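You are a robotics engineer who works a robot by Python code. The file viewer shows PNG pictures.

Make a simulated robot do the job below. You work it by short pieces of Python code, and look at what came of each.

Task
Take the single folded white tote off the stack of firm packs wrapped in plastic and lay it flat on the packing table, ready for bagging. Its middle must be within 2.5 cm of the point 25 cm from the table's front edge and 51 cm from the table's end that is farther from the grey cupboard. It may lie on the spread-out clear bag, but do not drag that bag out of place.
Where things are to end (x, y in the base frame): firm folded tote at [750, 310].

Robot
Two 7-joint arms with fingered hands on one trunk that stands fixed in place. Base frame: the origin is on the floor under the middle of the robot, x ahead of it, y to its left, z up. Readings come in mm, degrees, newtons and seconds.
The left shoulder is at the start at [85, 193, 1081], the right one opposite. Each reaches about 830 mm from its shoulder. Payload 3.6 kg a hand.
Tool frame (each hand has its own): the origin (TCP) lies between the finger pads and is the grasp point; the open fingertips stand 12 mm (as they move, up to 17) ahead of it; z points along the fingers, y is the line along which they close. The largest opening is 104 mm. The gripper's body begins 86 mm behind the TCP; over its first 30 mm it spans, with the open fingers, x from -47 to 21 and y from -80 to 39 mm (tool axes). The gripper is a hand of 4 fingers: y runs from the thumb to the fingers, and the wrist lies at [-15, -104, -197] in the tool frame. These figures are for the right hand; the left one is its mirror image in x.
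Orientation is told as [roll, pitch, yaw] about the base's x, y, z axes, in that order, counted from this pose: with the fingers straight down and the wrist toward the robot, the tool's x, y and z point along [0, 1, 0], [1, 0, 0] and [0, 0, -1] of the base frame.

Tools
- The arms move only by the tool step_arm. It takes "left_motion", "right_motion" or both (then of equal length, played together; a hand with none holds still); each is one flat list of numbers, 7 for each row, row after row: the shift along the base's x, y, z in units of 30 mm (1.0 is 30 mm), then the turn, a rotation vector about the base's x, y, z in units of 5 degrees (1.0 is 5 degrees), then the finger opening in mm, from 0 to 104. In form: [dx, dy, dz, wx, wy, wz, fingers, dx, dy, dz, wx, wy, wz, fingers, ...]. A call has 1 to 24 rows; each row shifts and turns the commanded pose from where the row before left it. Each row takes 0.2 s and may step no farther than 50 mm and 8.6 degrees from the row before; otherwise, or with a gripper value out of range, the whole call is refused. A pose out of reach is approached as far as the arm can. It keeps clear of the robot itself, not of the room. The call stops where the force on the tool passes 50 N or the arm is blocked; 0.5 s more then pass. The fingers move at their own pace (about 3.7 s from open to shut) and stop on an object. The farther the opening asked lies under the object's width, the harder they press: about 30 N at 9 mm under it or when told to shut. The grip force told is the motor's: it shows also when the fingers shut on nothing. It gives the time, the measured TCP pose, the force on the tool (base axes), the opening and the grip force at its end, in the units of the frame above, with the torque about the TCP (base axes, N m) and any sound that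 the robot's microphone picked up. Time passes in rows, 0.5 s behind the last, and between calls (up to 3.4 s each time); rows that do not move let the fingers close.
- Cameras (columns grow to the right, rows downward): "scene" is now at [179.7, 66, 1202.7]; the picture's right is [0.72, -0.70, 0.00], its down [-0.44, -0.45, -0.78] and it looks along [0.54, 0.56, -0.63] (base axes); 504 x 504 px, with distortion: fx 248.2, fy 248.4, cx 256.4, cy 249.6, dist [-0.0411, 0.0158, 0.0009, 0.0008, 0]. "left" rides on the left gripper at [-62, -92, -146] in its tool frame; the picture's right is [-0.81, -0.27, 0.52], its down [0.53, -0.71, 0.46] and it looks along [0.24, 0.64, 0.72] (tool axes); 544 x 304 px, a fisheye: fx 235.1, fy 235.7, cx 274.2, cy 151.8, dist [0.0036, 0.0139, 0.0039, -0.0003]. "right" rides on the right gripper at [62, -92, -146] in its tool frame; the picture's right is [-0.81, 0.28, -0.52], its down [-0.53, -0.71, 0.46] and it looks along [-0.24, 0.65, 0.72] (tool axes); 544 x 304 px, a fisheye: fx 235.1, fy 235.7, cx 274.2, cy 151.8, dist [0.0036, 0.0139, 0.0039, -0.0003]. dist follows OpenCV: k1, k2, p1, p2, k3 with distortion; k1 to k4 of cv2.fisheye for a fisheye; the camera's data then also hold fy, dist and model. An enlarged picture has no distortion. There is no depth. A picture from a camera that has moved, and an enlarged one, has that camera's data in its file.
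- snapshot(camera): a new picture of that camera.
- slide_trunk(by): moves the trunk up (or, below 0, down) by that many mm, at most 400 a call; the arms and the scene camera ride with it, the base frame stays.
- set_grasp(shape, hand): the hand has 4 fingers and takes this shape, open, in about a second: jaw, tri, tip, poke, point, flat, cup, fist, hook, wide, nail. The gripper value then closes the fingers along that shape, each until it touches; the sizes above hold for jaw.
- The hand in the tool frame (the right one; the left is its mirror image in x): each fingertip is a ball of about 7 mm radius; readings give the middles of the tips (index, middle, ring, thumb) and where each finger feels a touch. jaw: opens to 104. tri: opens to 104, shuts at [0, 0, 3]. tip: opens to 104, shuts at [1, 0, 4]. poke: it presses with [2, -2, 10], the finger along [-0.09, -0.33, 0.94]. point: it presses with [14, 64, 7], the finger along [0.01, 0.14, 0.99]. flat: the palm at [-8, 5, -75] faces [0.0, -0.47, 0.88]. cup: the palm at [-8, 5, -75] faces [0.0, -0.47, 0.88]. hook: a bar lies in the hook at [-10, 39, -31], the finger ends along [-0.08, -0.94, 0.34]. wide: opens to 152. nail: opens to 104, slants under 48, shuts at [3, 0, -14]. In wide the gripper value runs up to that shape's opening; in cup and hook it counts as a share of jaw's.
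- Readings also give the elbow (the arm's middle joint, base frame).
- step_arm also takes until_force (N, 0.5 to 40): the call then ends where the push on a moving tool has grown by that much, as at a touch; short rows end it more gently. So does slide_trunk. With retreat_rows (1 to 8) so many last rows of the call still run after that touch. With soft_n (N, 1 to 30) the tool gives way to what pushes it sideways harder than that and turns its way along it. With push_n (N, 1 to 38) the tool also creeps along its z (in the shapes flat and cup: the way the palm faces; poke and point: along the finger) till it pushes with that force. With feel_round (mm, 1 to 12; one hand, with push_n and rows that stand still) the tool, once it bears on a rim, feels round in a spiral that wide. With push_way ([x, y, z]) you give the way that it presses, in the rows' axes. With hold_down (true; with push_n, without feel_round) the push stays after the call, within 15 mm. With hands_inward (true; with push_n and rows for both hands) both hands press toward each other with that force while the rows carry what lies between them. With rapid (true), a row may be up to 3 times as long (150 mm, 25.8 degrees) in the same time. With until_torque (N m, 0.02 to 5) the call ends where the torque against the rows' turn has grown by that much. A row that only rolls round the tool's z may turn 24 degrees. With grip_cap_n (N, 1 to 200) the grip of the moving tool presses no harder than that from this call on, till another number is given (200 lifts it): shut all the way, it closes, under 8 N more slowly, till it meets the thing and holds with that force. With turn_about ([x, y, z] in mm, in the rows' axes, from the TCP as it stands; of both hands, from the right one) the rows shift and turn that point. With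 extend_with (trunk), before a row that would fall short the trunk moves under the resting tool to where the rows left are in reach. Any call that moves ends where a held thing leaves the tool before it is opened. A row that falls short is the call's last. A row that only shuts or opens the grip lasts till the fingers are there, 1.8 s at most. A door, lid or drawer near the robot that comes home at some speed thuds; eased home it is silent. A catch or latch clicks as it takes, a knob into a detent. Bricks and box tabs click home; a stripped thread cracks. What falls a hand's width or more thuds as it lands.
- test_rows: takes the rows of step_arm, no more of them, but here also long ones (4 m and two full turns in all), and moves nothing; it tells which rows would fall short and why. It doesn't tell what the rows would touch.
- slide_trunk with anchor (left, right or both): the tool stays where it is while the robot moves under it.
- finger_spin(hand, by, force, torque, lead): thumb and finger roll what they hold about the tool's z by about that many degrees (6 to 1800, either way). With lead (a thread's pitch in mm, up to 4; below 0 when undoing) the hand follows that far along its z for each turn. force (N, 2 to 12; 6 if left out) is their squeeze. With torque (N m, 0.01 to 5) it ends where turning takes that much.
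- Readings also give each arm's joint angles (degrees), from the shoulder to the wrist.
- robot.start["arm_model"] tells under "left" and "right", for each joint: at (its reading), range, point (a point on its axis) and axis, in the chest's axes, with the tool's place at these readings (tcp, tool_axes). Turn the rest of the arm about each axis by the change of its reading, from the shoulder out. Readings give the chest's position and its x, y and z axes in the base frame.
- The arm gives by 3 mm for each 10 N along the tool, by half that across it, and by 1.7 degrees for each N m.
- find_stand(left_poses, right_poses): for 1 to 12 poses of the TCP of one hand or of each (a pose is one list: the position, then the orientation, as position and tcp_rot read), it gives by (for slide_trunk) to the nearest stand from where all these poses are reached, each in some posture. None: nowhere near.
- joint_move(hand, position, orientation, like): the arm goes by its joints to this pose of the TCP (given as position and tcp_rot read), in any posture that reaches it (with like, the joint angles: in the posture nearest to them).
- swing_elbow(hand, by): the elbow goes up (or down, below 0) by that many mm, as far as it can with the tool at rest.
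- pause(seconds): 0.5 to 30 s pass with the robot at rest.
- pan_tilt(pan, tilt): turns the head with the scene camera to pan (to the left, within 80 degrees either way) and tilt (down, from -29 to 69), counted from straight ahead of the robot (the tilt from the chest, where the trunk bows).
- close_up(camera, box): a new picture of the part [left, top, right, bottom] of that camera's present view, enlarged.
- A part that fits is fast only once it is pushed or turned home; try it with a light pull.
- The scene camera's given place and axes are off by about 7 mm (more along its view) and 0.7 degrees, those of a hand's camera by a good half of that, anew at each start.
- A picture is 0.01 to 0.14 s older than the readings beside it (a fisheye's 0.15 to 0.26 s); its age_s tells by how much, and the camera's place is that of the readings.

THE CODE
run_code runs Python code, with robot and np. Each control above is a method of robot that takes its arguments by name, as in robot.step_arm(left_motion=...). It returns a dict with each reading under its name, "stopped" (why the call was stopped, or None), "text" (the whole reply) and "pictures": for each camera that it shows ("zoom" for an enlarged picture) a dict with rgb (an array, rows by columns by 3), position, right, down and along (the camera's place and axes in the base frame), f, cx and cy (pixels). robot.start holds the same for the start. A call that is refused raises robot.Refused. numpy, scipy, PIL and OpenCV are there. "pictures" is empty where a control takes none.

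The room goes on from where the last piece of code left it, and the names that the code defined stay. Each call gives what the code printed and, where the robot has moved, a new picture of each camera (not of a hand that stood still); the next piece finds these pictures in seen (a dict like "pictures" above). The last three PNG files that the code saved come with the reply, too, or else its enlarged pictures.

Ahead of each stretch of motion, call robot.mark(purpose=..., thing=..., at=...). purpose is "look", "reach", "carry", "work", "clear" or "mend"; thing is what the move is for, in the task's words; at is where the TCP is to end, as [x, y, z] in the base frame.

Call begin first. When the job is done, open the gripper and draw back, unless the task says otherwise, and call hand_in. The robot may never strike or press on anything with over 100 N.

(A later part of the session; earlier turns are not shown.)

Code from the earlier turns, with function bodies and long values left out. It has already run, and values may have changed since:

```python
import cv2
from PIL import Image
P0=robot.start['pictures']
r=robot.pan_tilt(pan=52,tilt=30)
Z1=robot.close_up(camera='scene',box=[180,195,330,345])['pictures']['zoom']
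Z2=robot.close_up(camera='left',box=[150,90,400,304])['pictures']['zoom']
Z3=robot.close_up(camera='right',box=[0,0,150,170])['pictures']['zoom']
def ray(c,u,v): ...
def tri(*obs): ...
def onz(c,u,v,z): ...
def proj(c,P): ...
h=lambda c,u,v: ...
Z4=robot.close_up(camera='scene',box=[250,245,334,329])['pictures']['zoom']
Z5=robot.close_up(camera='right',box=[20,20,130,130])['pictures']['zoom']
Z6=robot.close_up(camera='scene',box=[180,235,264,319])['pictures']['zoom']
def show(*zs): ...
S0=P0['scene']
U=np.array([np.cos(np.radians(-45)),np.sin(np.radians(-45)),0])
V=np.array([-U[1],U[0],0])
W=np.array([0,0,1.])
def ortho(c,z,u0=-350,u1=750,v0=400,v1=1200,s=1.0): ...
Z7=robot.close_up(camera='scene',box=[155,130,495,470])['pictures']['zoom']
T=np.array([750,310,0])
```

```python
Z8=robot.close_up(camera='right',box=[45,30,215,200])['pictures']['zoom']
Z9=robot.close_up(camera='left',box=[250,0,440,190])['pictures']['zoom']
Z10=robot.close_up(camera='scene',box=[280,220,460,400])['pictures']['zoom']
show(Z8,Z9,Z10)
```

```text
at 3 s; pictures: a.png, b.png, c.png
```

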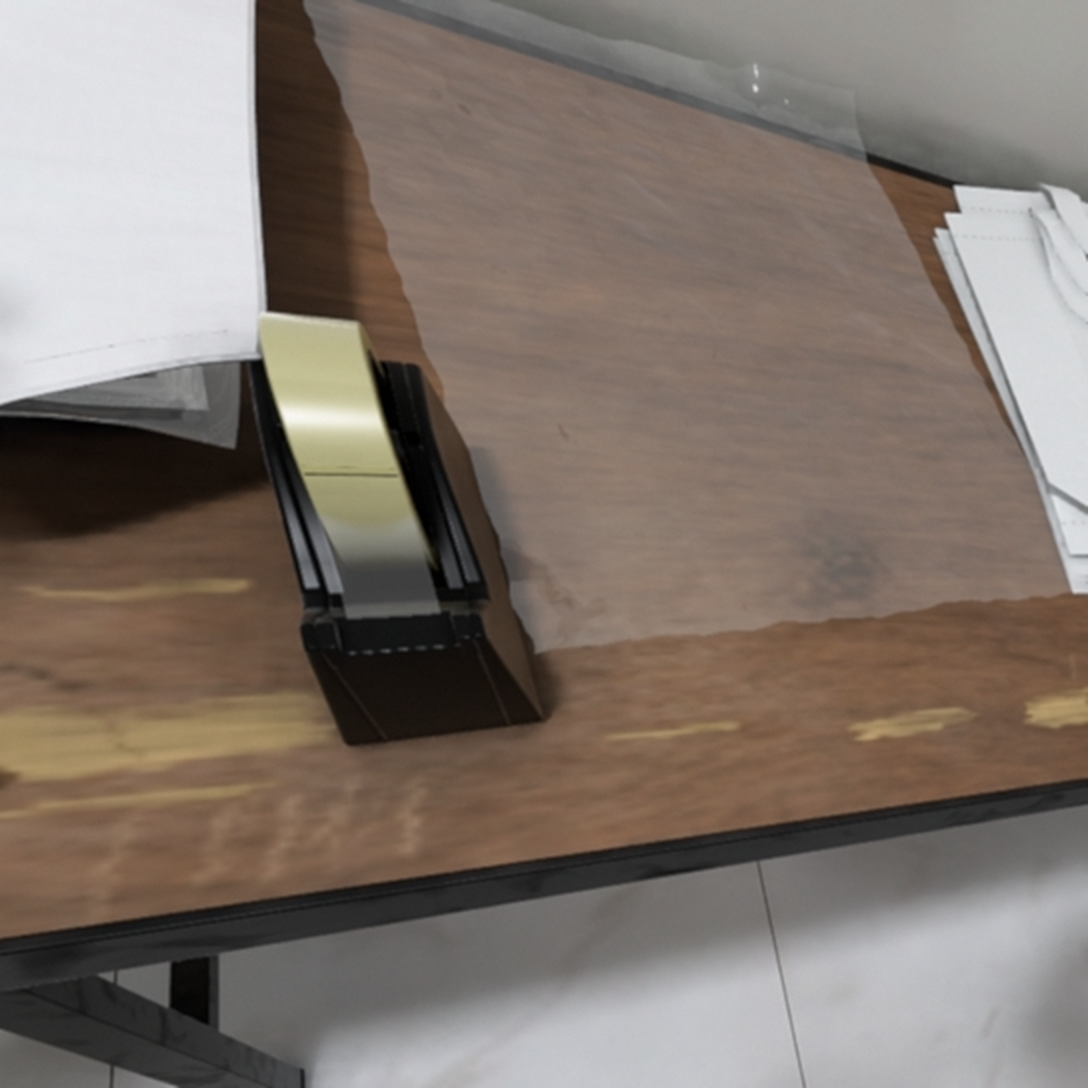

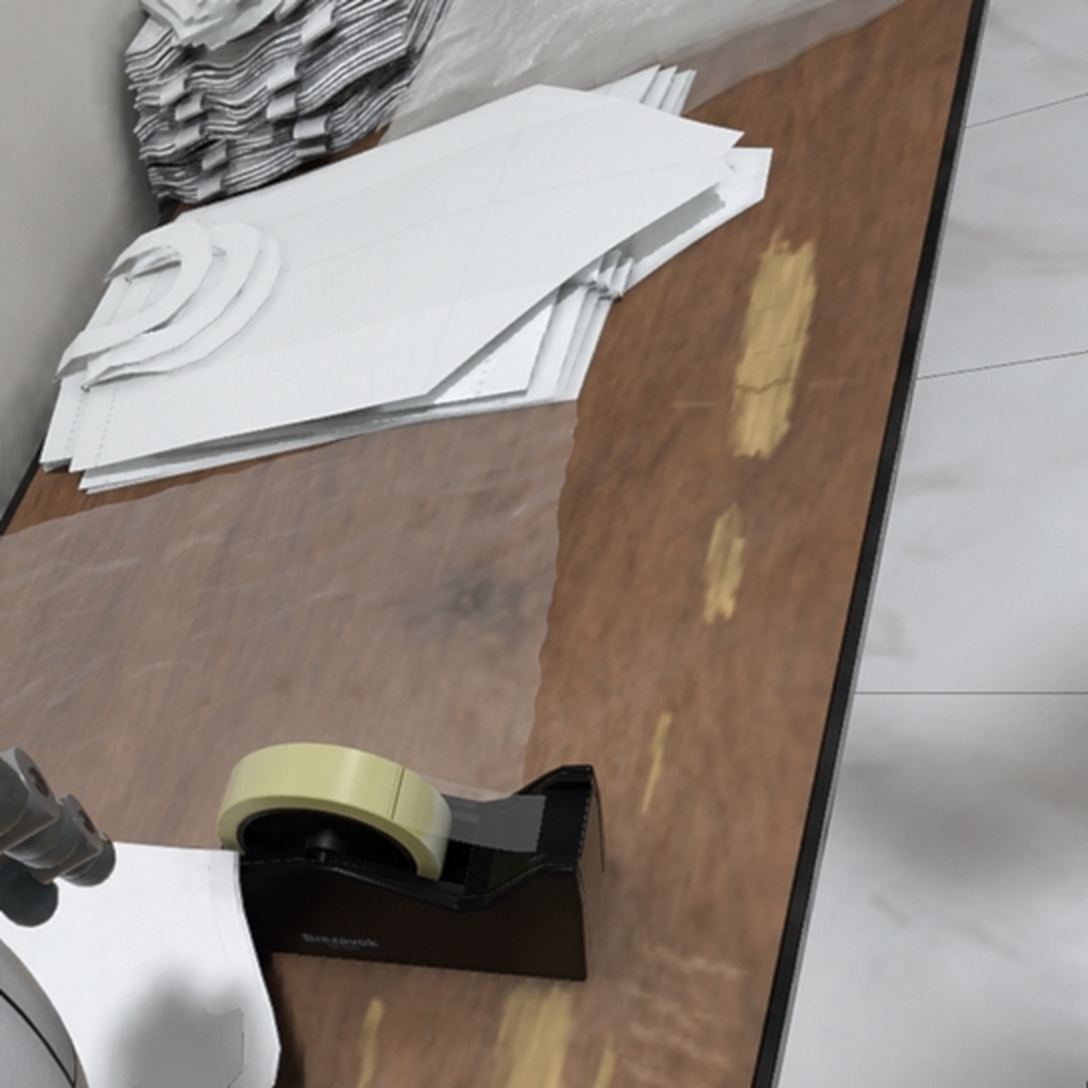

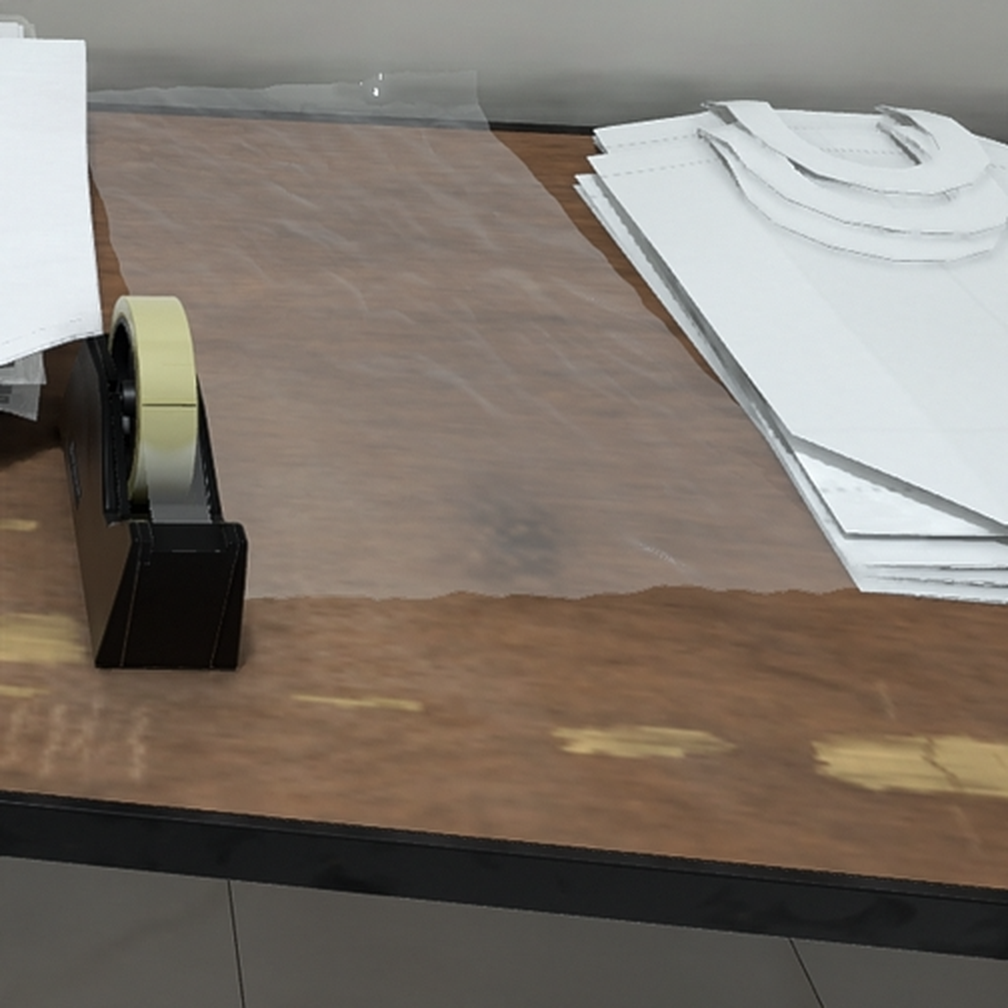

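```python
from scipy.optimize import least_squares
from scipy.spatial.transform import Rotation as Rot
R0=np.array([[0,1,0],[1,0,0],[0,0,-1.]]).T
def Rof(rpy): return Rot.from_euler('xyz',rpy,degrees=True).as_matrix()@R0
def rpyof(R): return Rot.from_matrix(R@R0.T).as_euler('xyz',degrees=True)
def uvz(p): p=np.array(p,float); return np.stack([p@U,p@V,p@W],-1).round(1)
def B(u,v,z): return u*U+v*V+z*W
def corr(c,e):
    M=np.stack([c['right'],c['down'],c['along']],1); M2=M@Rot.from_rotvec(np.radians(e[3:])).as_matrix()
    d=dict(c); d['position']=c['position']+M@e[:3]; d['right'],d['down'],d['along']=M2.T; return d
obs=[]
def add(name,l,tab=None,known=None): obs.append((name,l,tab,known))
def t3(a,b,c): return [x for x in (('right',Z8,a),('left',Z9,b),('scene',Z10,c)) if x[2]]
add('dFL',t3((346,744),(585,980),(96,667)),0.5);add('dFR',t3((546,720),None,(238,669)),0.5)
add('pileFL',t3((1073,592),(577,400),(861,591)))
add('seamL',t3((305,474),(392,819),(142,405)));add('seamR',t3((398,476),(404,767),(196,405)))
add('yR',t3((738,725),(667,712),(421,706)),0);add('yL',t3((606,738),(644,813),(294,697)),0)
add('ptop',t3((1051,486),(428,394),(791,433)));add('pf1',t3((954,185),(39,461),(593,129)));add('pf2',t3((944,213),(68,471),(587,156)));add('pf3',t3((936,229),(78,488),(575,175)))
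add('y2',t3((249,584),(376,999),(38,525)),0)
add('FR',t3(None,(239,851),(103,334)))
add('FL',[('scene',Z1,(147,543)),('left',Z2,(451,826))])
add('BR',[('scene',Z1,(776,211)),('right',Z5,(449,539))])
add('b1',[('scene',Z1,(551,646)),('left',Z2,(671,484)),('right',Z5,(137,924))])
add('b2',[('scene',Z1,(588,643)),('left',Z2,(674,457)),('right',Z5,(196,923))])
add('knot',[('scene',Z1,(553,960)),('left',Z2,(884,560))],0);add('knot2',[('scene',Z1,(278,933)),('left',Z2,(824,779))],0)
add('packFL',[('scene',Z1,(103,510)),('left',Z2,(382,857))])
add('flapFR0',[('scene',Z4,(438,608)),('right',Z8,(236,449))]);add('flapFR1',[('scene',Z4,(460,528)),('right',Z8,(208,410))])
Lp=np.array(r['left_position']);LR=Rof(r['left_tcp_rot']);ft=np.array(r['left_fingertips'])
add('Lth',[('scene',Z1,(221,373)),('left',Z2,(657,768))],None,Lp+LR@ft[3])
add('Lix',[('scene',Z1,(569,260)),('left',Z2,(515,297))],None,Lp+LR@ft[0])
names=['scene','left','right']
def solveBA():
    X0=np.array([tri(*[h(c,*p) for _,c,p in o[1]])[0] for o in obs])
    def res(x):
        E={n:x[6*i:6*i+6] for i,n in enumerate(names)}; zt=x[18]; X=x[19:].reshape(-1,3); out=[]
        out+=list(E['scene']/[4,4,6,.4,.4,.4])+list(E['left']/[2.3,2.3,3.3,.23,.23,.23])+list(E['right']/[2.3,2.3,3.3,.23,.23,.23])
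        for o,P in zip(obs,X):
            for n,c,p in o[1]:
                out+=list((proj(corr(c,E[n]),P)[0]-(np.array(p)/2-.25))/(0.8 if o[3] is None else 3))
            if o[2] is not None: out.append((P[2]-zt-o[2])/0.5)
            if o[3] is not None: out+=list((P-o[3])/1.0)
        return np.array(out)
    s=least_squares(res,np.r_[np.zeros(18),756,X0.ravel()])
    E={n:s.x[6*i:6*i+6] for i,n in enumerate(names)}
    print('cost',s.cost,len(s.fun),'zt',s.x[18],'+-',np.sqrt(np.linalg.inv(s.jac.T@s.jac)[18,18]));print({k:v.round(2) for k,v in E.items()})
    return E,s.x[18],{o[0]:P for o,P in zip(obs,s.x[19:].reshape(-1,3))}
E,ZT,PT=solveBA()
for k,p in PT.items(): print(k,uvz(p))
def g(n,c,u,v,z): return uvz(onz(*h(corr(c,E[n]),u,v),z))
print('front edge',g('left',Z9,985,0,ZT),g('left',Z9,775,1085,ZT),'left end',g('left',Z2,466,915,ZT))
print('disp right base',g('right',Z8,546,720,ZT),g('right',Z8,470,450,ZT))
print('pile left',g('scene',Z10,861,591,ZT),g('scene',Z10,740,405,ZT),g('scene',Z10,574,187,ZT))
print('tote',[g('scene',Z1,*p,PT['b1'][2]) for p in [(796,571),(147,543),(331,193),(776,211),(551,646),(588,643)]])
```

```text
cost 16.995344103253665 153 zt 752.3667544302998 +- 3.689761157747458
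{'scene': array([-3.23,  5.29, -6.3 ,  0.28,  0.13,  0.23]), 'left': array([-2.93, -1.64,  1.37, -0.15,  0.11, -0.12]), 'right': array([-2.32,  1.5 , -4.49,  0.15, -0.12, -0.17])}
dFL [114.4 569.3 753.1]
dFR [174.2 575.3 752.8]
pileFL [454.3 650.4 752.9]
seamL [127.7 624.  849.6]
seamR [150. 626. 850.]
yR [245.9 565.3 752.3]
yL [194.6 563.8 752.3]
ptop [452.4 727.9 776.5]
pf1 [ 468.1 1056.4  773.5]
pf2 [ 451.  1016.1  772.5]
pf3 [ 445.8 1012.6  759.5]
y2 [ 89.  650.3 752.3]
FR [114.5 692.8 834.5]
FL [-140.3  684.3  832.7]
BR [ 113.2 1030.6  834.3]
b1 [ 25.  643.1 829.4]
b2 [ 38.  647.1 828.4]
knot [ 33.5 567.7 752.4]
knot2 [-64.4 568.4 752.3]
packFL [-171.4  719.6  821.9]
flapFR0 [ 87.6 714.9 761.3]
flapFR1 [ 90.6 700.9 796.5]
Lth [-56.6 537.7 999.3]
Lix [ 29.8 617.4 998.7]
front edge [706.3 503.8 752.4] [ 88.5 501.  752.4] left end [-195.2  710.1  752.4]
disp right base [174.6 575.5 752.4] [158.6 734.5 752.4]
pile left [455.  651.  752.4] [457.3 780.6 752.4] [ 445.5 1008.3  752.4]
tote [array([114.8, 699.3, 829.4]), array([-141.8,  688.7,  829.4]), array([-142.6, 1037.7,  829.4]), array([ 113.8, 1041. ,  829.4]), array([ 24.7, 643.1, 829.4]), array([ 38. , 646.4, 829.4])]
at 3 s; pictures: none, as the robot has not moved
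```

```python
AM=robot.start['arm_model']
def fk(side,q,st=None,full=False):
    st=st or r; m=AM[side]; R=np.eye(3); t=np.zeros(3); pts=[]
    for i in range(7):
        a=np.array(m['axis'][i]);p=np.array(m['point'][i])
        pts.append(R@p+t)
        Ri=Rot.from_rotvec(a/np.linalg.norm(a)*np.radians(q[i]-m['at'][i])).as_matrix()
        t=R@(p-Ri@p)+t; R=R@Ri
    C=np.array(st['chest axes']).T; c=np.array(st['chest position'])
    P=C@(R@np.array(m['tcp'])+t)+c; RR=C@R@np.array(m['tool_axes']).T
    if full: return P,RR,[C@p+c for p in pts]
    return P,RR
print(list(r.keys()))
for s in ('left','right'):
    P,RR=fk(s,r[s+'_joint angles']);print(P,rpyof(RR))
def palmup(yaw,pitch,roll=0):
    # yaw: degrees left of V ; pitch: degrees down
    f=Rot.from_rotvec(W*np.radians(yaw)).apply(V); z=f*np.cos(np.radians(pitch))-W*np.sin(np.radians(pitch))
    x=np.cross(f,W); y=np.cross(z,x); R=np.stack([x,y,z],1)
    return Rot.from_rotvec(f*np.radians(roll)).as_matrix()@R
def ik(side,P,R,q0,st=None,w=0.02):
    rg=np.array(AM[side]['range']); mid=rg.mean(1); half=(rg[:,1]-rg[:,0])/2
    def f(q):
        p,RR=fk(side,q,st); return np.r_[p-P,np.degrees(Rot.from_matrix(RR@R.T).as_rotvec())*3,w*50*((q-mid)/half)**3]
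    s=least_squares(f,np.clip(q0,rg[:,0]+1,rg[:,1]-1),bounds=(rg[:,0],rg[:,1])); return s.x,np.linalg.norm(s.fun[:6])
rng=np.random.default_rng(0)
for side in ('right','left'):
  for nm,P,R in (('grasp',B(38,664,829),palmup(0,0)),('lift',B(38,664,920),palmup(0,-10)),('place',B(366,568,770),palmup(0,25))):
    sols=[]
    for k in range(12):
        rg=np.array(AM[side]['range']); q,e=ik(side,P,R,rng.uniform(rg[:,0],rg[:,1]))
        if e<3 and not any(np.abs(q-s).max()<15 for s in sols): sols.append(q)
    for q in sols: print(side,nm,q.round(),'elbow',fk(side,q,full=True)[2][3].round())
```

```text
['stopped', 'text', 'time', 'left_position', 'left_tcp_rot', 'left_wrist_force', 'left_torque', 'left_finger_gap', 'left_gripper_force', 'left_shape', 'left_fingertips', 'left_joint angles', 'left_elbow', 'right_position', 'right_tcp_rot', 'right_wrist_force', 'right_torque', 'right_finger_gap', 'right_gripper_force', 'right_shape', 'right_fingertips', 'right_joint angles', 'right_elbow', 'trunk travel left (down, up)', 'chest position', 'chest axes', 'head pan, tilt', 'pictures']
[ 400.34334189  421.47124002 1001.19214307] [-0.04351204  0.04041088  0.04338834]
[ 472.32290696   16.65276345 1037.21351111] [-0.04033172 -0.03583581  0.02312827]
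right place [ 109.    1.  -92.   60. -110.   54.   18.] elbow [ 387. -172. 1000.]
right place [ 81. -14. -33.  60.  20. -78. 172.] elbow [ 321. -105.  895.]
left grasp [ 77.  75. -68. 124.  14. -86. -77.] elbow [ 166.  486. 1010.]
left grasp [ 39.   1.  20. 124. 159.  80.  19.] elbow [142. 207. 773.]
left grasp [-28. 119.  23. 124.  23. -76. -48.] elbow [ 239.  460. 1132.]
left grasp [ -29.  118.   24.  124. -157.   76.  131.] elbow [ 236.  463. 1127.]
left lift [ 135.   77. -123.  131. -164.   91.  111.] elbow [ 180.  491. 1083.]
left lift [ 44.   2.  19. 131. 156.  82.  15.] elbow [169. 214. 779.]
left lift [ 54. -19.  33. 131. -28. -71. 172.] elbow [214. 106. 808.]
left lift [ 85.  78. -68. 131.  11. -94. -80.] elbow [ 162.  492. 1032.]
left lift [ -14.  117.   18.  131. -158.   85.  128.] elbow [ 215.  466. 1162.]
left place [ 75. -16.  -6.  68. 148.  94.  52.] elbow [303. 102. 874.]
left place [ 116.   15. -104.   68. -119.   79.  106.] elbow [ 391.  243. 1033.]
at 3 s; pictures: none, as the robot has not moved
```

```python
def rows_from(P,R,poses,gaps):
    out=[]
    for (p,Rn),gp in zip(poses,gaps):
        out+=list((p-P)/30)+list(np.degrees(Rot.from_matrix(Rn@R.T).as_rotvec())/5)+[gp]; P,R=p,Rn
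    return [float(x) for x in out]
def trap(n,k=4):
    w=np.array([min(1,(i+.7)/k,(n-i-.3)/k) for i in range(n)]); return np.cumsum(w)/w.sum()
def slerp(Ra,Rb,s): return Rot.from_rotvec(Rot.from_matrix(Rb@Ra.T).as_rotvec()*s).as_matrix()@Ra
Pa=np.array(r['left_position']);Ra=Rof(r['left_tcp_rot'])
Ppre=B(20,605,832);Rg=palmup(0,0);Pc=B(5,555,850)
ss=trap(24)
poses=[((1-s)**2*Pa+2*s*(1-s)*Pc+s*s*Ppre,slerp(Ra,Rg,s)) for s in ss]
rowsA=rows_from(Pa,Ra,poses,[max(44,104-4*(i+1)) for i in range(24)])
print(np.linalg.norm(np.array(rowsA).reshape(-1,7)[:,3:6],axis=1).max()*5)
print(robot.test_rows(left_motion=rowsA)['text'])
def ike(side,P,R,q0,ez=None):
    rg=np.array(AM[side]['range'])
    def f(q):
        p,RR,pts=fk(side,q,full=True); return np.r_[p-P,np.degrees(Rot.from_matrix(RR@R.T).as_rotvec())*3,0.01*(q-q0),0 if ez is None else 0.05*(pts[3][2]-ez)]
    s=least_squares(f,np.clip(q0,rg[:,0]+1,rg[:,1]-1),bounds=(rg[:,0],rg[:,1])); return s.x,np.linalg.norm(s.fun[:6])
q=np.array(r['left_joint angles'])
for i,(p,Rn) in enumerate(poses):
    q,e=ike('left',p,Rn,q)
    if i%4==3: print(i,q.round(),round(e,1),'elbow',fk('left',q,full=True)[2][3].round(),'cam',uvz(p+Rn@[-62,-92,-146]),'fing',uvz(p+Rn@[28,45,0]))
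for ez in (1000,920,860,800):
    qq=q.copy()
    for nm,P,R in (('pre',Ppre,Rg),('grasp',B(20,668,829),Rg),('lift',B(20,660,900),palmup(0,-10)),('over',B(345,572,900),palmup(0,-10)),('land',B(345,572,815),palmup(0,9)),('rel',B(345,585,785),palmup(0,45))):
        qq,e=ike('left',P,R,qq,ez); print(ez,nm,qq.round(),round(e,1),fk('left',qq,full=True)[2][3].round())
```

```text
7.284327705396142
every row is in reach
left fingertips at the last pose, as now bent (base frame): [[441.0, 421.0, 774.0], [453.0, 410.0, 773.0], [463.0, 395.0, 772.0], [444.0, 416.0, 891.0]]
3 [ 25.  73.  42. 125.  76. -97.   8.] 0.0 elbow [  95.  496. 1005.] cam [ -26.   458.6 1111. ] fing [ 10.7 623.9 971.4]
7 [ 18.  81.  31. 131.  69. -91.  -6.] 0.0 elbow [ 101.  503. 1043.] cam [ -15.1  440.1 1048.9] fing [ 33.  610.1 918.7]
11 [  7.  98.  22. 135.  59. -81. -11.] 0.0 elbow [ 134.  500. 1117.] cam [-14.4 429.9 995.7] fing [ 48.5 598.9 870.6]
15 [ -8. 114.  19. 137.  45. -77. -15.] 0.0 elbow [ 196.  473. 1163.] cam [-22.1 431.2 955.1] fing [ 55.  593.8 829.4]
19 [-19. 125.  13. 137.  31. -80. -23.] 0.0 elbow [ 250.  443. 1172.] cam [-34.7 445.5 930.2] fing [ 52.5 597.9 798.4]
23 [-22. 130.   8. 136.  23. -81. -29.] 0.0 elbow [ 271.  427. 1172.] cam [-42. 459. 924.] fing [ 48. 605. 787.]
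1000 pre [-66. 103.  65. 136.  14. -92. -62.] 0.1 [ 176.  491. 1053.]
1000 grasp [-66. 101.  69. 125.  16. -81. -68.] 0.1 [ 171.  492. 1055.]
1000 lift [-66.  99.  75. 132.  10. -90. -71.] 0.1 [ 158.  496. 1060.]
1000 over [-66. 147.  85. 106.  21. -97. -71.] 53.3 [ 358.  338. 1031.]
1000 land [-66. 147.  82.  98.  39. -84. -68.] 48.2 [ 358.  338. 1030.]
1000 rel [-66. 147.  90.  79.  75. -75. -89.] 35.8 [ 359.  337. 1035.]
920 pre [-66. 103.  65. 136.  14. -92. -62.] 0.1 [ 176.  491. 1053.]
920 grasp [-66. 101.  69. 125.  16. -81. -68.] 0.1 [ 171.  492. 1055.]
920 lift [-66.  99.  75. 132.  10. -90. -71.] 0.1 [ 158.  496. 1060.]
920 over [-66. 147.  85. 106.  21. -97. -71.] 53.3 [ 358.  338. 1031.]
920 land [-66. 147.  82.  98.  39. -84. -68.] 48.2 [ 358.  338. 1030.]
920 rel [-66. 147.  91.  79.  74. -75. -90.] 35.8 [ 359.  337. 1034.]
860 pre [-66. 103.  65. 136.  14. -92. -62.] 0.2 [ 177.  490. 1053.]
860 grasp [-66. 101.  69. 125.  16. -81. -68.] 0.2 [ 171.  492. 1055.]
860 lift [-66.  99.  75. 132.  10. -90. -71.] 0.2 [ 158.  496. 1060.]
860 over [-66. 147.  85. 106.  21. -97. -71.] 53.3 [ 358.  338. 1031.]
860 land [-66. 147.  82.  98.  39. -84. -68.] 48.2 [ 358.  338. 1030.]
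860 rel [-66. 147.  91.  79.  74. -75. -90.] 35.8 [ 359.  337. 1034.]
800 pre [-66. 103.  65. 136.  14. -92. -62.] 0.3 [ 177.  490. 1053.]
800 grasp [-66. 102.  69. 125.  16. -81. -68.] 0.2 [ 171.  492. 1055.]
800 lift [-66.  99.  75. 132.  10. -90. -71.] 0.3 [ 158.  496. 1060.]
800 over [-66. 147.  85. 106.  21. -97. -71.] 53.3 [ 358.  338. 1031.]
800 land [-66. 147.  82.  98.  39. -84. -68.] 48.2 [ 358.  338. 1030.]
800 rel [-66. 147.  91.  79.  74. -75. -90.] 35.8 [ 359.  337. 1034.]
at 3 s; pictures: scene
```

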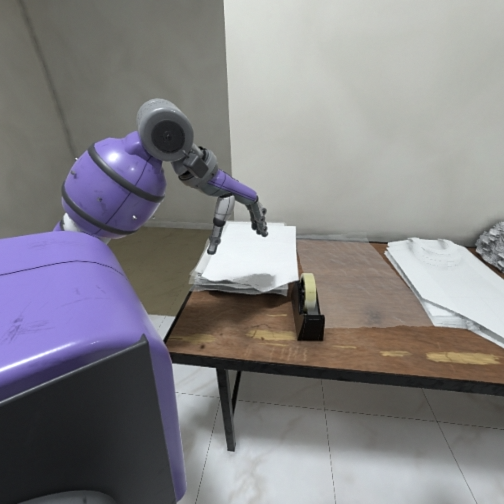

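```python
Ppre=B(20,585,858)
qs=np.array(r['left_joint angles'])
Q={}
for ez in (940,880,830):
    qq=np.array([40,40,-20,135,0,-90,-110.])
    for nm,P,R in (('pre',Ppre,Rg),('grasp',B(20,668,829),Rg),('lift',B(20,660,900),palmup(0,-10)),('over',B(345,572,900),palmup(0,-10)),('land',B(345,572,815),palmup(0,9)),('rel',B(345,585,785),palmup(0,45))):
        qq,e=ike('left',P,R,qq,ez); print(ez,nm,qq.round(),round(e,1),fk('left',qq,full=True)[2][3].round()); Q[ez,nm]=qq
    for s in np.linspace(0,1,7):
        p,Rn,pts=fk('left',qs+(Q[ez,'pre']-qs)*s,full=True)
        print('   ',round(s,2),uvz(p),'fing',uvz(p+Rn@[28,66,0]),'wrist',pts[5].round(),'cam',(p+Rn@[-62,-92,-146]).round())
print(rpyof(Rg))
```

```text
940 pre [  34.   65.  -22.  142.    5. -102.  -90.] 0.0 [113. 471. 940.]
940 grasp [ 36.  65. -19. 125.   7. -86. -95.] 0.0 [118. 470. 940.]
940 lift [ 34.  64. -13. 132.  -0. -92. -98.] 0.0 [115. 471. 940.]
940 over [  95.   15.  -70.   86.   -4. -111.  -89.] 0.0 [359. 246. 939.]
940 land [  95.   17.  -71.   80.   17. -102.  -84.] 0.0 [358. 254. 940.]
940 rel [  93.   10.  -39.   60.   32. -103. -109.] 0.0 [363. 229. 941.]
    0.0 [ -14.9  581.1 1001.2] fing [  11.9  647.6 1001.1] wrist [ 296.  437. 1198.] cam [ 308.  360. 1147.]
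    0.17 [-25.2 597.7 950.9] fing [ 15.9 656.4 950. ] wrist [ 322.  408. 1156.] cam [ 312.  352. 1082.]
    0.33 [-33.4 609.1 914.3] fing [ 20.1 655.8 904.9] wrist [ 337.  377. 1112.] cam [ 305.  353. 1028.]
    0.5 [-34.3 615.1 889.8] fing [ 25.3 647.2 866.1] wrist [ 342.  344. 1069.] cam [295. 357. 989.]
    0.67 [-25.1 614.4 874.2] fing [ 31.8 631.8 834.2] wrist [ 336.  312. 1028.] cam [287. 359. 965.]
    0.83 [ -6.  604.9 864.5] fing [ 39.4 610.7 809.3] wrist [322. 279. 992.] cam [283. 355. 953.]
    1.0 [ 20. 585. 858.] fing [ 48. 585. 792.] wrist [299. 249. 962.] cam [281. 340. 950.]
880 pre [  27.   51.   -9.  142.   -2. -103. -106.] 0.0 [ 91. 433. 880.]
880 grasp [  30.   51.   -6.  125.    1.  -87. -110.] 0.0 [102. 432. 880.]
880 lift [  31.   51.   -3.  132.   -6.  -92. -113.] 0.0 [104. 432. 880.]
880 over [  80.    6.  -48.   86.  -27. -106. -107.] 0.0 [325. 205. 879.]
880 land [  80.    8.  -46.   80.   -8. -104. -102.] 0.0 [325. 213. 880.]
880 rel [  86.   -6.   -7.   60.   -5. -108. -128.] 0.2 [348. 157. 914.]
    0.0 [ -14.9  581.1 1001.2] fing [  11.9  647.6 1001.1] wrist [ 296.  437. 1198.] cam [ 308.  360. 1147.]
    0.17 [-30.9 600.9 946.6] fing [ 10.7 659.3 946.6] wrist [ 317.  415. 1151.] cam [ 307.  359. 1076.]
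    0.33 [-42.1 613.5 906.8] fing [ 12.4 659.3 898.6] wrist [ 329.  388. 1104.] cam [ 299.  364. 1019.]
    0.5 [-43.3 619.4 880.7] fing [ 17.4 650.  858. ] wrist [ 333.  357. 1060.] cam [288. 369. 979.]
    0.67 [-32.4 617.6 865.6] fing [ 25.3 633.4 826. ] wrist [ 329.  322. 1021.] cam [282. 370. 956.]
    0.83 [-10.  606.4 858.7] fing [ 35.8 611.2 803.8] wrist [317. 286. 988.] cam [280. 362. 948.]
    1.0 [ 20. 585. 858.] fing [ 48. 585. 792.] wrist [299. 249. 962.] cam [281. 340. 950.]
830 pre [  25.   37.   -2.  142.   -9. -101. -121.] 0.0 [ 77. 381. 830.]
830 grasp [  30.   37.    3.  125.   -5.  -87. -125.] 0.0 [ 97. 380. 830.]
830 lift [  31.   37.    5.  132.  -12.  -89. -128.] 0.0 [103. 380. 830.]
830 over [  67.  -13.  -22.   86.  -55.  -89. -126.] 0.0 [274. 113. 843.]
830 land [  68.  -12.  -16.   80.  -40.  -94. -126.] 0.0 [279. 117. 846.]
830 rel [  86.   -7.   -5.   60.   -7. -108. -129.] 0.4 [347. 153. 913.]
    0.0 [ -14.9  581.1 1001.2] fing [  11.9  647.6 1001.1] wrist [ 296.  437. 1198.] cam [ 308.  360. 1147.]
    0.17 [-33.6 604.1 942.8] fing [  8.7 661.9 944.1] wrist [ 313.  420. 1145.] cam [ 304.  365. 1071.]
    0.33 [-45.6 617.9 899.7] fing [ 10.2 662.6 893.4] wrist [ 323.  397. 1095.] cam [ 294.  373. 1009.]
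    0.5 [-46.1 623.5 871.7] fing [ 16.1 652.4 850.9] wrist [ 326.  366. 1050.] cam [284. 379. 968.]
    0.67 [-33.7 620.2 857. ] fing [ 25.3 634.4 818.8] wrist [ 322.  330. 1012.] cam [278. 379. 946.]
    0.83 [-10.1 607.4 853.2] fing [ 36.5 611.2 798.8] wrist [313. 290. 982.] cam [278. 366. 941.]
    1.0 [ 20. 585. 858.] fing [ 48. 585. 792.] wrist [299. 249. 962.] cam [281. 340. 950.]
solution.py:74: UserWarning: Gimbal lock detected. Setting third angle to zero since it is not possible to uniquely determine all angles.
[135.  90.   0.]
at 3 s; pictures: none, as the robot has not moved
```

```python
key=[poses[i] for i in (3,7,11,15,19,23)]+[(B(20,668,829),Rg),(B(20,660,900),palmup(0,-10)),(B(345,572,900),palmup(0,-10)),(B(345,572,815),palmup(0,9)),(B(345,585,785),palmup(0,45)),(B(345,530,790),palmup(0,45))]
t=robot.test_rows(left_motion=rows_from(Pa,Ra,key,[44]*len(key)))
print(t['text']);print(t.keys())
Pr=np.array(r['right_position']);Rr=Rof(r['right_tcp_rot'])
keyR=[(Pr+np.array([-50,-260,-20])*min(1,max(0,(i-6)/2)),Rr) for i in range(len(key))]
t=robot.test_rows(left_motion=rows_from(Pa,Ra,key,[44]*len(key)),right_motion=rows_from(Pr,Rr,keyR,[104]*len(key)))
print(t['text'])
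```

```text
left hand would fall short: row 9, 10, 11, 12 (row 9: joint 1, 2 at its end (1 is at the shoulder); short by 88.0 mm and 0.0 degrees; another posture of the arm reaches the last pose; with extend_with the robot looks for a place from which the rows are in reach)
left fingertips at the last pose, as now bent (base frame): [[587.0, 109.0, 747.0], [599.0, 97.0, 746.0], [609.0, 82.0, 748.0], [650.0, 163.0, 830.0]]
dict_keys(['stopped', 'text', 'left hand would fall short', 'left fingertips at the last pose, as now bent (base frame)', 'pictures'])
left hand would fall short: row 9, 10, 11, 12 (row 9: joint 1, 2 at its end (1 is at the shoulder); short by 88.0 mm and 0.0 degrees; another posture of the arm reaches the last pose; with extend_with the robot looks for a place from which the rows are in reach)
left fingertips at the last pose, as now bent (base frame): [[587.0, 109.0, 747.0], [599.0, 97.0, 746.0], [609.0, 82.0, 748.0], [650.0, 163.0, 830.0]]
right fingertips at the last pose, as now bent (base frame): [[480.0, -237.0, 1015.0], [481.0, -254.0, 1014.0], [481.0, -271.0, 1018.0], [363.0, -243.0, 1016.0]]
at 3 s; pictures: scene
```

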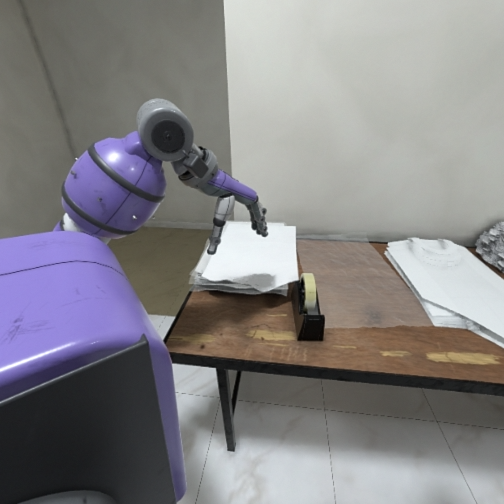

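```python
import warnings; warnings.filterwarnings('ignore')
outline=np.array([(-141,686),(-102,667),(-70,677),(-35,668),(-2,662),(25,643),(38,646),(75,675),(114,694),(114,1035),(-141,1035)],float)
tp=np.array([B(u,v,829) for u in range(-141,115,6) for v in np.arange(np.interp(u,outline[:9,0],outline[:9,1]),760,8)]+[B(u,v,z) for u in (110,140,174) for v in range(570,740,15) for z in (760,790,820,850)])
hp=np.array([[-5,58,3],[11,59,3],[28,61,0],[0,-59,2],[28,52,-40],[-5,52,-40]],float)
def chain(q,keys,P,R,verbose=True):
    for nm,p,Rn in keys:
        for s in np.linspace(0,1,7)[1:]:
            q,e=ike('left',P+(p-P)*s,slerp(R,Rn,s),q)
        P,R=p,Rn
        if verbose: print('     ',nm,q.round(),round(e,1),fk('left',q,full=True)[2][3].round())
    return q
keys=[('pre',B(20,615,830),Rg),('grasp',B(20,668,829),Rg),('lift',B(20,660,900),palmup(0,-10)),('over',B(345,572,900),palmup(0,-10)),('land',B(345,572,815),palmup(0,9)),('rel',B(345,585,785),palmup(0,45))]
for (u,v,z,yaw,pit,rol,ez) in [(20,600,900,0,5,0,860),(20,595,890,-10,5,0,860),(20,590,890,-15,10,-15,860),(20,595,900,-15,10,-30,860)]:
    P=B(u,v,z);R=palmup(yaw,pit,rol)
    qq,e=ike('left',P,R,np.array([30,45,-5,135,0,-90,-110.]),ez)
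    cl=[];j4=[]
    for s in np.linspace(0,1,21):
        p,Rn=fk('left',qs+(qq-qs)*s); X=p+hp@Rn.T
        cl.append(np.linalg.norm(X[:,None]-tp[None],axis=2).min()-8)
    print((u,v,z,yaw,pit,rol,ez),qq.round(),round(e,1),'clear',round(min(cl)),'turn',np.degrees(Rot.from_matrix(R@Ra.T).magnitude()).round(),np.degrees(Rot.from_matrix(R@Rg.T).magnitude()).round())
    chain(qq,keys,P,R)
```

```text
(20, 600, 900, 0, 5, 0, 860) [  36.   45.    1.  142.    8. -112. -120.] 0.0 clear 24 turn 147.0 5.0
      pre [  25.   43.   -3.  134.   -6.  -94. -114.] 0.0 [ 77. 404. 850.]
      grasp [  30.   45.   -2.  125.   -1.  -87. -116.] 0.0 [ 98. 412. 857.]
      lift [  31.   47.   -1.  132.   -7.  -91. -116.] 0.0 [103. 421. 868.]
      over [  76.    2.  -40.   86.  -36. -102. -114.] 0.0 [311. 182. 863.]
      land [  73.   -1.  -31.   80.  -24. -101. -114.] 0.0 [302. 171. 855.]
      rel [  86.   -4.  -11.   60.   -0. -108. -126.] 0.0 [350. 166. 915.]
(20, 595, 890, -10, 5, 0, 860) [  26.   45.   10.  144.   14. -102. -127.] 5.2 clear 24 turn 154.0 11.0
      pre [  24.   39.   -1.  134.   -8.  -93. -118.] 0.0 [ 74. 387. 835.]
      grasp [  30.   41.    1.  125.   -3.  -87. -121.] 0.0 [ 97. 397. 843.]
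      lift [  31.   43.    1.  132.   -9.  -91. -121.] 0.0 [102. 406. 852.]
      over [  74.    0.  -38.   86.  -38. -101. -115.] 0.0 [306. 175. 859.]
      land [  72.   -3.  -29.   80.  -26. -100. -116.] 0.0 [298. 163. 852.]
      rel [  86.   -5.   -8.   60.   -3. -108. -127.] 0.0 [349. 160. 914.]
(20, 590, 890, -15, 10, -15, 860) [  17.   42.   29.  144.   37.  -91. -129.] 3.7 clear 45 turn 148.0 24.0
      pre [  24.   38.   -1.  134.   -8.  -93. -119.] 0.0 [ 74. 383. 832.]
      grasp [  30.   40.    2.  125.   -3.  -87. -122.] 0.0 [ 97. 393. 840.]
      lift [  31.   42.    2.  132.   -9.  -90. -122.] 0.0 [102. 402. 849.]
      over [  74.   -0.  -37.   86.  -39. -101. -116.] 0.0 [305. 173. 858.]
      land [  72.   -3.  -29.   80.  -27.  -99. -117.] 0.0 [297. 161. 852.]
      rel [  86.   -5.   -8.   60.   -4. -108. -127.] 0.0 [349. 159. 914.]
(20, 595, 900, -15, 10, -30, 860) [  12.   40.   39.  142.   48.  -79. -126.] 0.0 clear 34 turn 139.0 36.0
      pre [  24.   40.   -2.  134.   -7.  -93. -117.] 0.0 [ 75. 393. 841.]
      grasp [  30.   42.    0.  125.   -2.  -87. -119.] 0.0 [ 97. 402. 849.]
      lift [  31.   45.    0.  132.   -8.  -91. -119.] 0.0 [102. 412. 858.]
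      over [  75.    1.  -39.   86.  -37. -101. -115.] 0.0 [308. 178. 860.]
      land [  72.   -2.  -30.   80.  -25. -100. -115.] 0.0 [300. 166. 853.]
      rel [  86.   -5.   -9.   60.   -2. -108. -127.] 0.0 [349. 163. 914.]
at 3 s; pictures: none, as the robot has not moved
```

```python
P=B(22,590,892);R=palmup(-14,12,-20)
qq,e=ike('left',P,R,np.array([17,42,29,140,37,-90,-125.]),865)
cl=[]
for s in np.linspace(0,1,21):
    p,Rn=fk('left',qs+(qq-qs)*s); cl.append(np.linalg.norm((p+hp@Rn.T)[:,None]-tp[None],axis=2).min()-8)
print(qq.round(),e,min(cl))
assert e<1 and min(cl)>28
robot.mark(purpose='reach',thing='folded white tote',at=[float(x) for x in B(20,668,829)])
r=robot.joint_move(hand='left',position=[float(x) for x in P],orientation=[float(x) for x in rpyof(R)],like=[float(x) for x in qq])
print(r['text'])
```

```text
[  16.   43.   32.  144.   41.  -88. -125.] 0.00038194424887958285 38.098157075361264
time: 5.9
left_position: [433.1, 402.0, 891.9]
left_tcp_rot: [60.4, 67.1, -90.9]
left_wrist_force: [-0.8, 0.0, 0.8]
left_torque: [-0.01, -0.03, 0.01]
left_finger_gap: 103.7
left_gripper_force: 0.0
left_shape: jaw
left_fingertips: [[-5.1, 57.8, 3.1], [11.1, 58.6, 3.4], [28.0, 60.7, 0.3], [-0.5, -59.2, 2.4]]
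left_joint angles: [4.8, 54.4, 34.1, 144.0, 43.0, -78.4, -114.4]
left_elbow: [23.3, 456.7, 920.5]
right_position: [471.8, 16.6, 1039.2]
right_tcp_rot: [0.0, 0.0, -0.1]
right_wrist_force: [0.0, 0.2, 0.5]
right_torque: [0.02, 0.03, 0.01]
right_finger_gap: 103.7
right_gripper_force: 0.1
right_shape: jaw
right_fingertips: [[5.8, 58.4, 3.3], [-11.3, 58.8, 3.9], [-28.1, 59.1, 0.1], [0.3, -58.9, 1.8]]
right_joint angles: [140.0, 21.4, -76.8, 114.0, -105.8, 102.4, -91.4]
right_elbow: [372.2, -278.4, 1172.2]
trunk travel left (down, up): [-311.0, 225.0]
chest position: [68.3, 0.5, 1091.8]
chest axes: [[0.8317, 0.0, -0.5553], [0.0, 1.0, 0.0], [0.5553, 0.0, 0.8317]]
head pan, tilt: [51.9, 29.9]
at 6 s; pictures: scene, left
```

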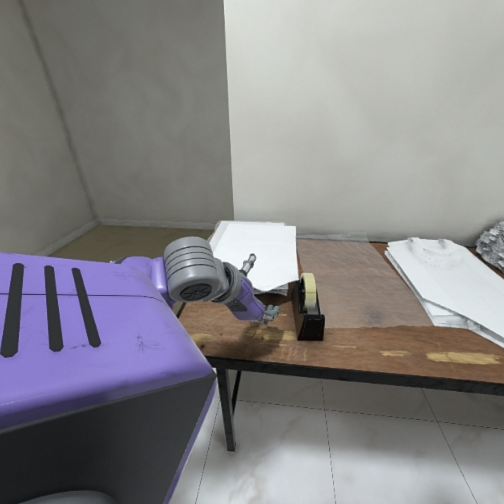

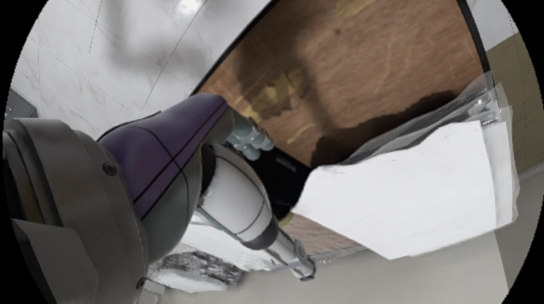

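```python
Z11=robot.close_up(camera='left',box=[250,60,530,300])['pictures']['zoom']
Z12=robot.close_up(camera='left',box=[220,50,380,210])['pictures']['zoom']
Z13=robot.close_up(camera='scene',box=[190,210,330,350])['pictures']['zoom']
show(Z11,Z12,Z13)
Pn=np.array(r['left_position']);Rn=Rof(r['left_tcp_rot'])
key=[(k[1],k[2]) for k in keys]+[(B(345,530,790),palmup(0,45))]
keyR=[(Pr+np.array([-50,-260,-20])*min(1,max(0,(i-1)/2)),Rr) for i in range(len(key))]
print(robot.test_rows(left_motion=rows_from(Pn,Rn,key,[44]*len(key)),right_motion=rows_from(Pr,Rr,keyR,[104]*len(key)))['text'])
```

```text
every row is in reach
left fingertips at the last pose, as now bent (base frame): [[587.0, 107.0, 747.0], [599.0, 95.0, 746.0], [609.0, 81.0, 748.0], [649.0, 162.0, 830.0]]
right fingertips at the last pose, as now bent (base frame): [[480.0, -237.0, 1015.0], [481.0, -254.0, 1014.0], [481.0, -271.0, 1018.0], [363.0, -243.0, 1016.0]]
at 6 s; pictures: scene, a.png, b.png, c.png
```

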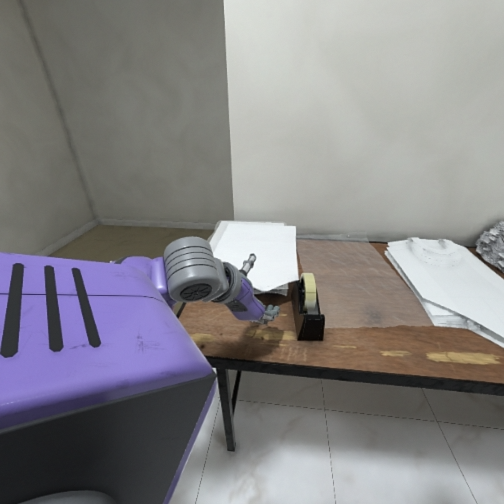

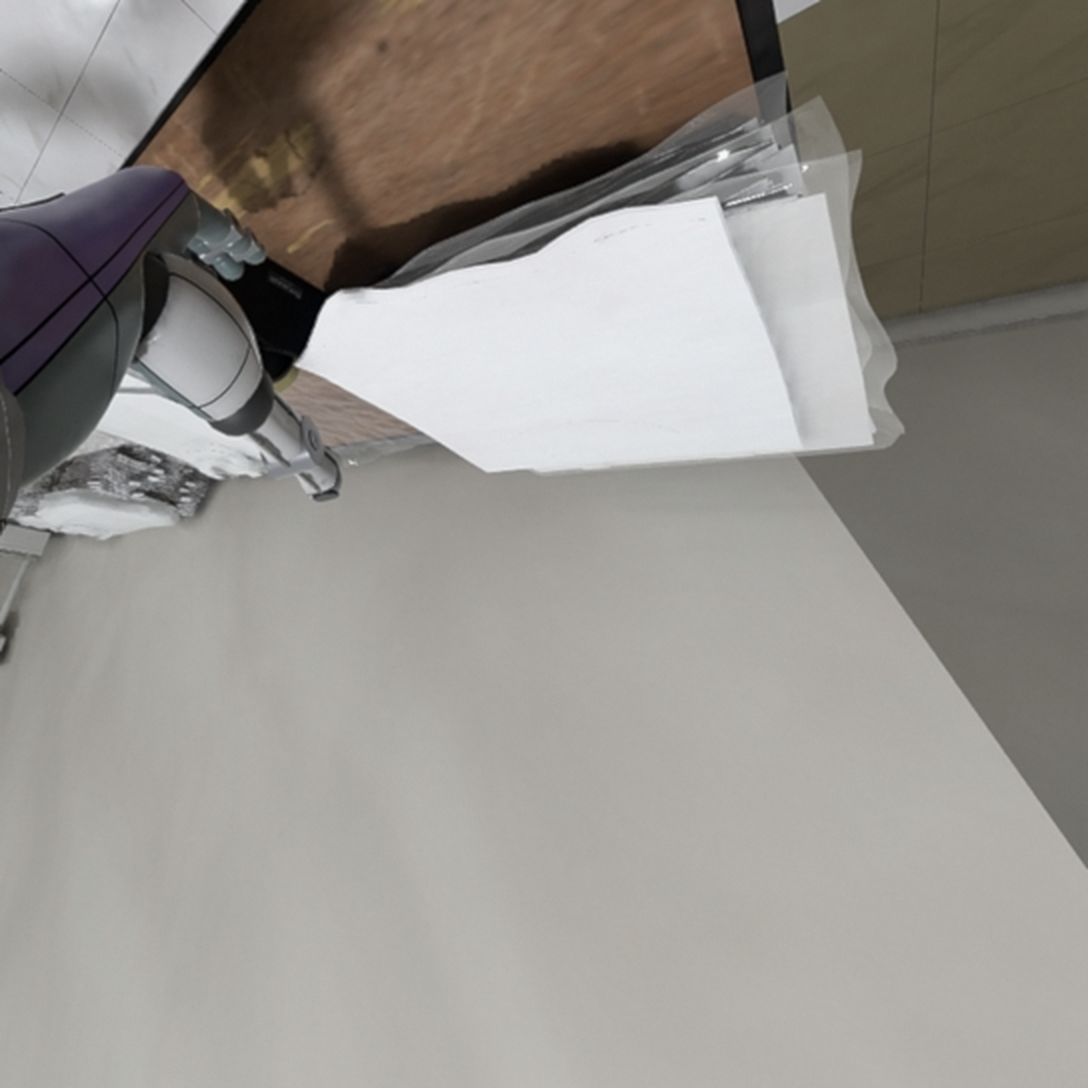

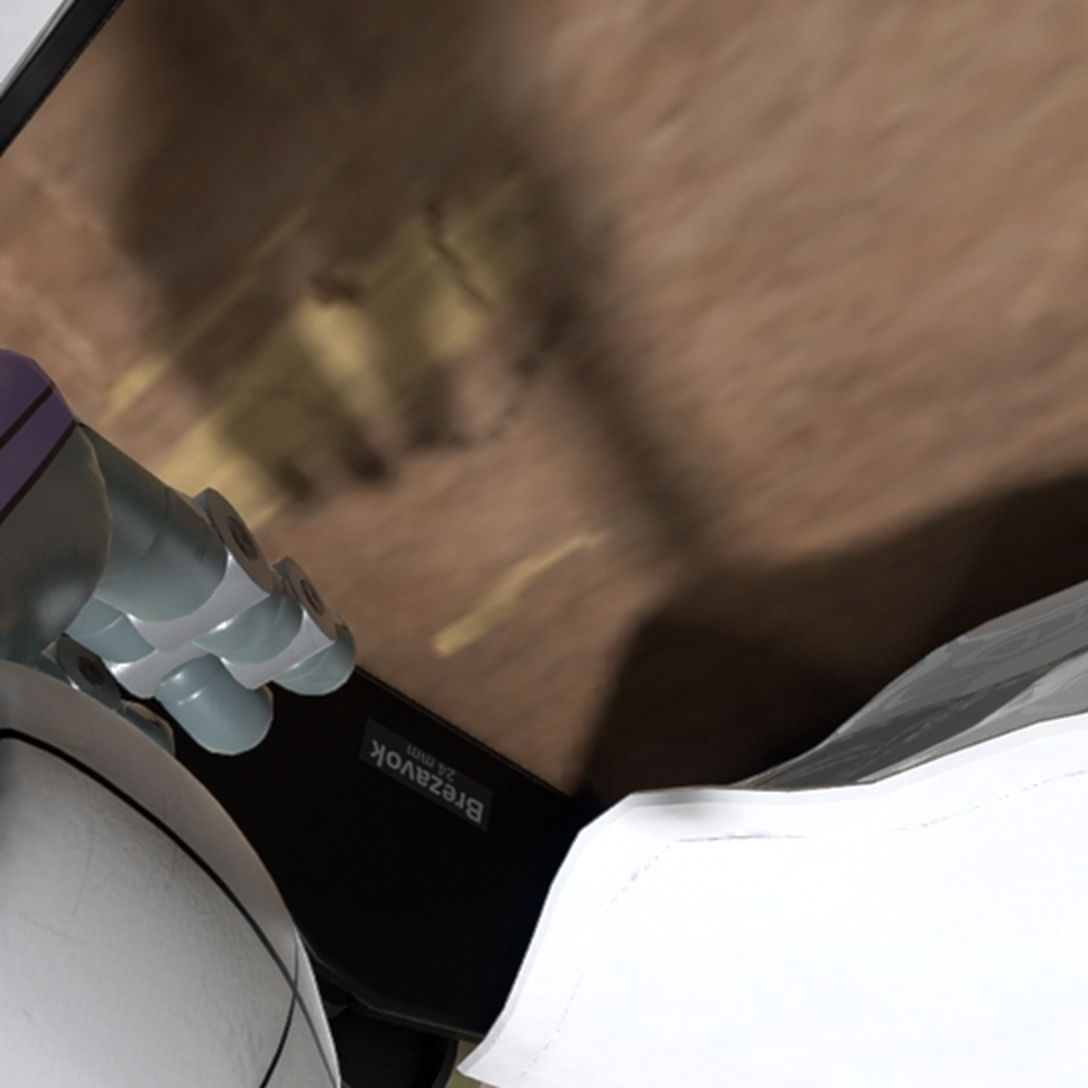

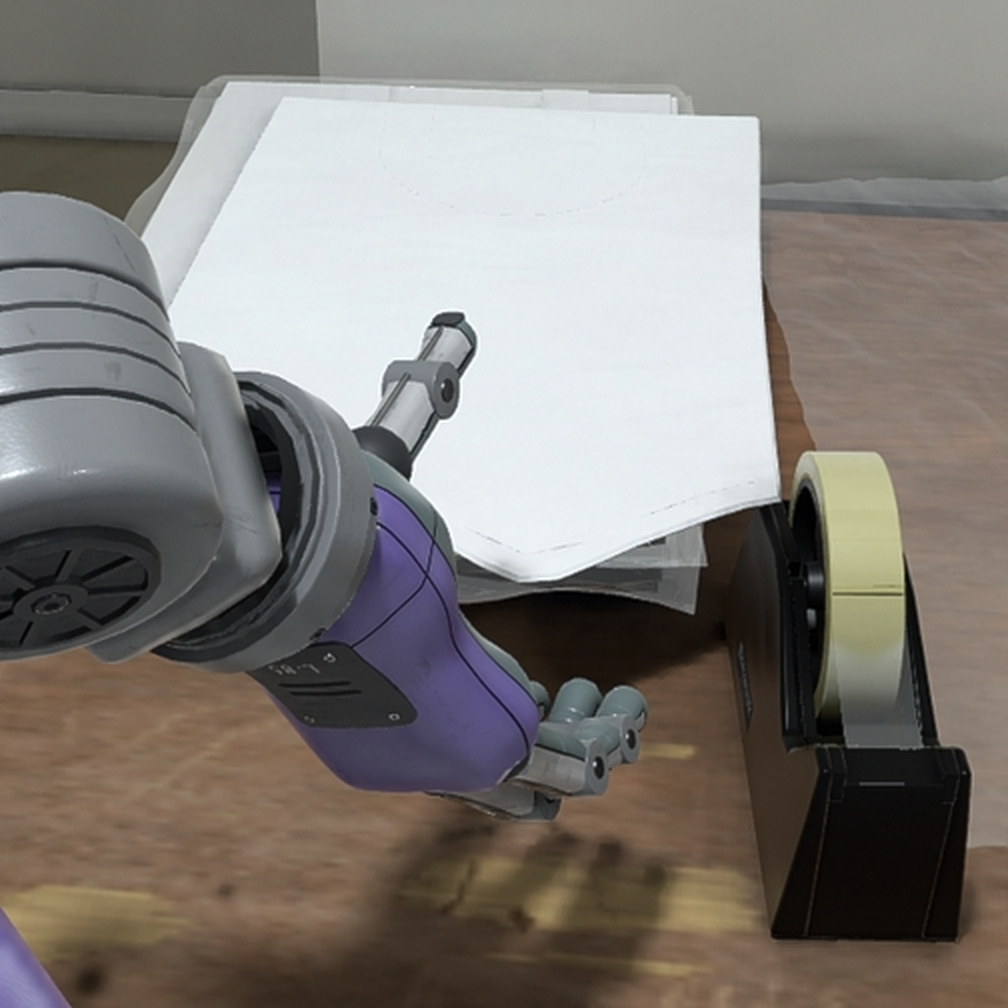

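```python
def more(name,*l):
    for o in obs:
        if o[0]==name: o[1].extend(l)
more('FL',('left',Z11,(718,197)));more('FR',('left',Z12,(461,1070)));more('BR',('left',Z11,(487,471)));more('packFL',('left',Z11,(825,193)));more('knot2',('left',Z11,(382,46)))
more('b1',('left',Z12,(633,793)));more('b2',('left',Z12,(581,830)));more('knot',('left',Z12,(334,289)));more('y2',('left',Z12,(437,650)))
add('BL',[('left',Z11,(801,447)),('scene',Z13,(281,97))])
ft=np.array(r['left_fingertips'])
add('Lth2',[('scene',Z13,(449,338)),('left',Z11,(322,478))],None,Pn+Rn@ft[3])
add('Lmid2',[('scene',Z13,(578,700)),('left',Z12,(228,710))],None,Pn+Rn@ft[1])
E,ZT,PT=solveBA()
for k,p in PT.items(): print(k,uvz(p))
print('front edge',g('left',Z9,985,0,ZT),g('left',Z9,775,1085,ZT),'left end',g('left',Z2,466,915,ZT),g('left',Z11,778,30,ZT))
for z in (797,815): print('flap',z,g('left',Z12,900,765,z),g('left',Z12,1000,690,z))
```

```text
cost 39.117456596507786 189 zt 751.7123626025582 +- 1.4289270147919095
{'scene': array([-3.  ,  3.28, -7.18,  0.08,  0.14,  0.63]), 'left': array([-4.47, -2.38,  1.97, -0.41,  0.49, -0.21]), 'right': array([-1.79,  1.26, -5.35, -0.21, -0.16, -0.16])}
dFL [113.6 567.9 752.6]
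dFR [173.5 573.6 752.1]
pileFL [455.4 649.5 749.2]
seamL [127.4 623.3 848.8]
seamR [149.7 625.3 849. ]
yR [245.3 563.6 751.6]
yL [193.9 562.2 751.6]
ptop [454.2 727.9 772.1]
pf1 [ 471.8 1060.4  766. ]
pf2 [ 454.3 1019.3  765.5]
pf3 [ 448.8 1015.5  752.6]
y2 [ 88.3 648.7 751.6]
FR [114.1 690.9 834.5]
FL [-138.2  678.9  838.4]
BR [ 114.7 1023.   835.2]
b1 [ 24.5 642.4 828.9]
b2 [ 38.1 644.8 829.2]
knot [ 32.3 566.9 751.6]
knot2 [-65.5 567.9 751.9]
packFL [-167.7  711.3  830.5]
flapFR0 [ 87.3 713.6 760.5]
flapFR1 [ 90.4 699.6 796. ]
Lth [-56.6 538.  999.5]
Lix [ 29.9 617.4 998.7]
BL [-132.   997.4  846.4]
Lth2 [  6.4 609.4 945.8]
Lmid2 [ 48.9 574.8 840.9]
front edge [705.6 502.6 751.7] [ 88.3 499.6 751.7] left end [-195.7  708.3  751.7] [-196.3  693.8  751.7]
flap 797 [  5.3 700.1 797. ] [-20.  692.5 797. ]
flap 815 [ -5.2 679.5 815. ] [-27.9 672.7 815. ]
at 6 s; pictures: none, as the robot has not moved
```

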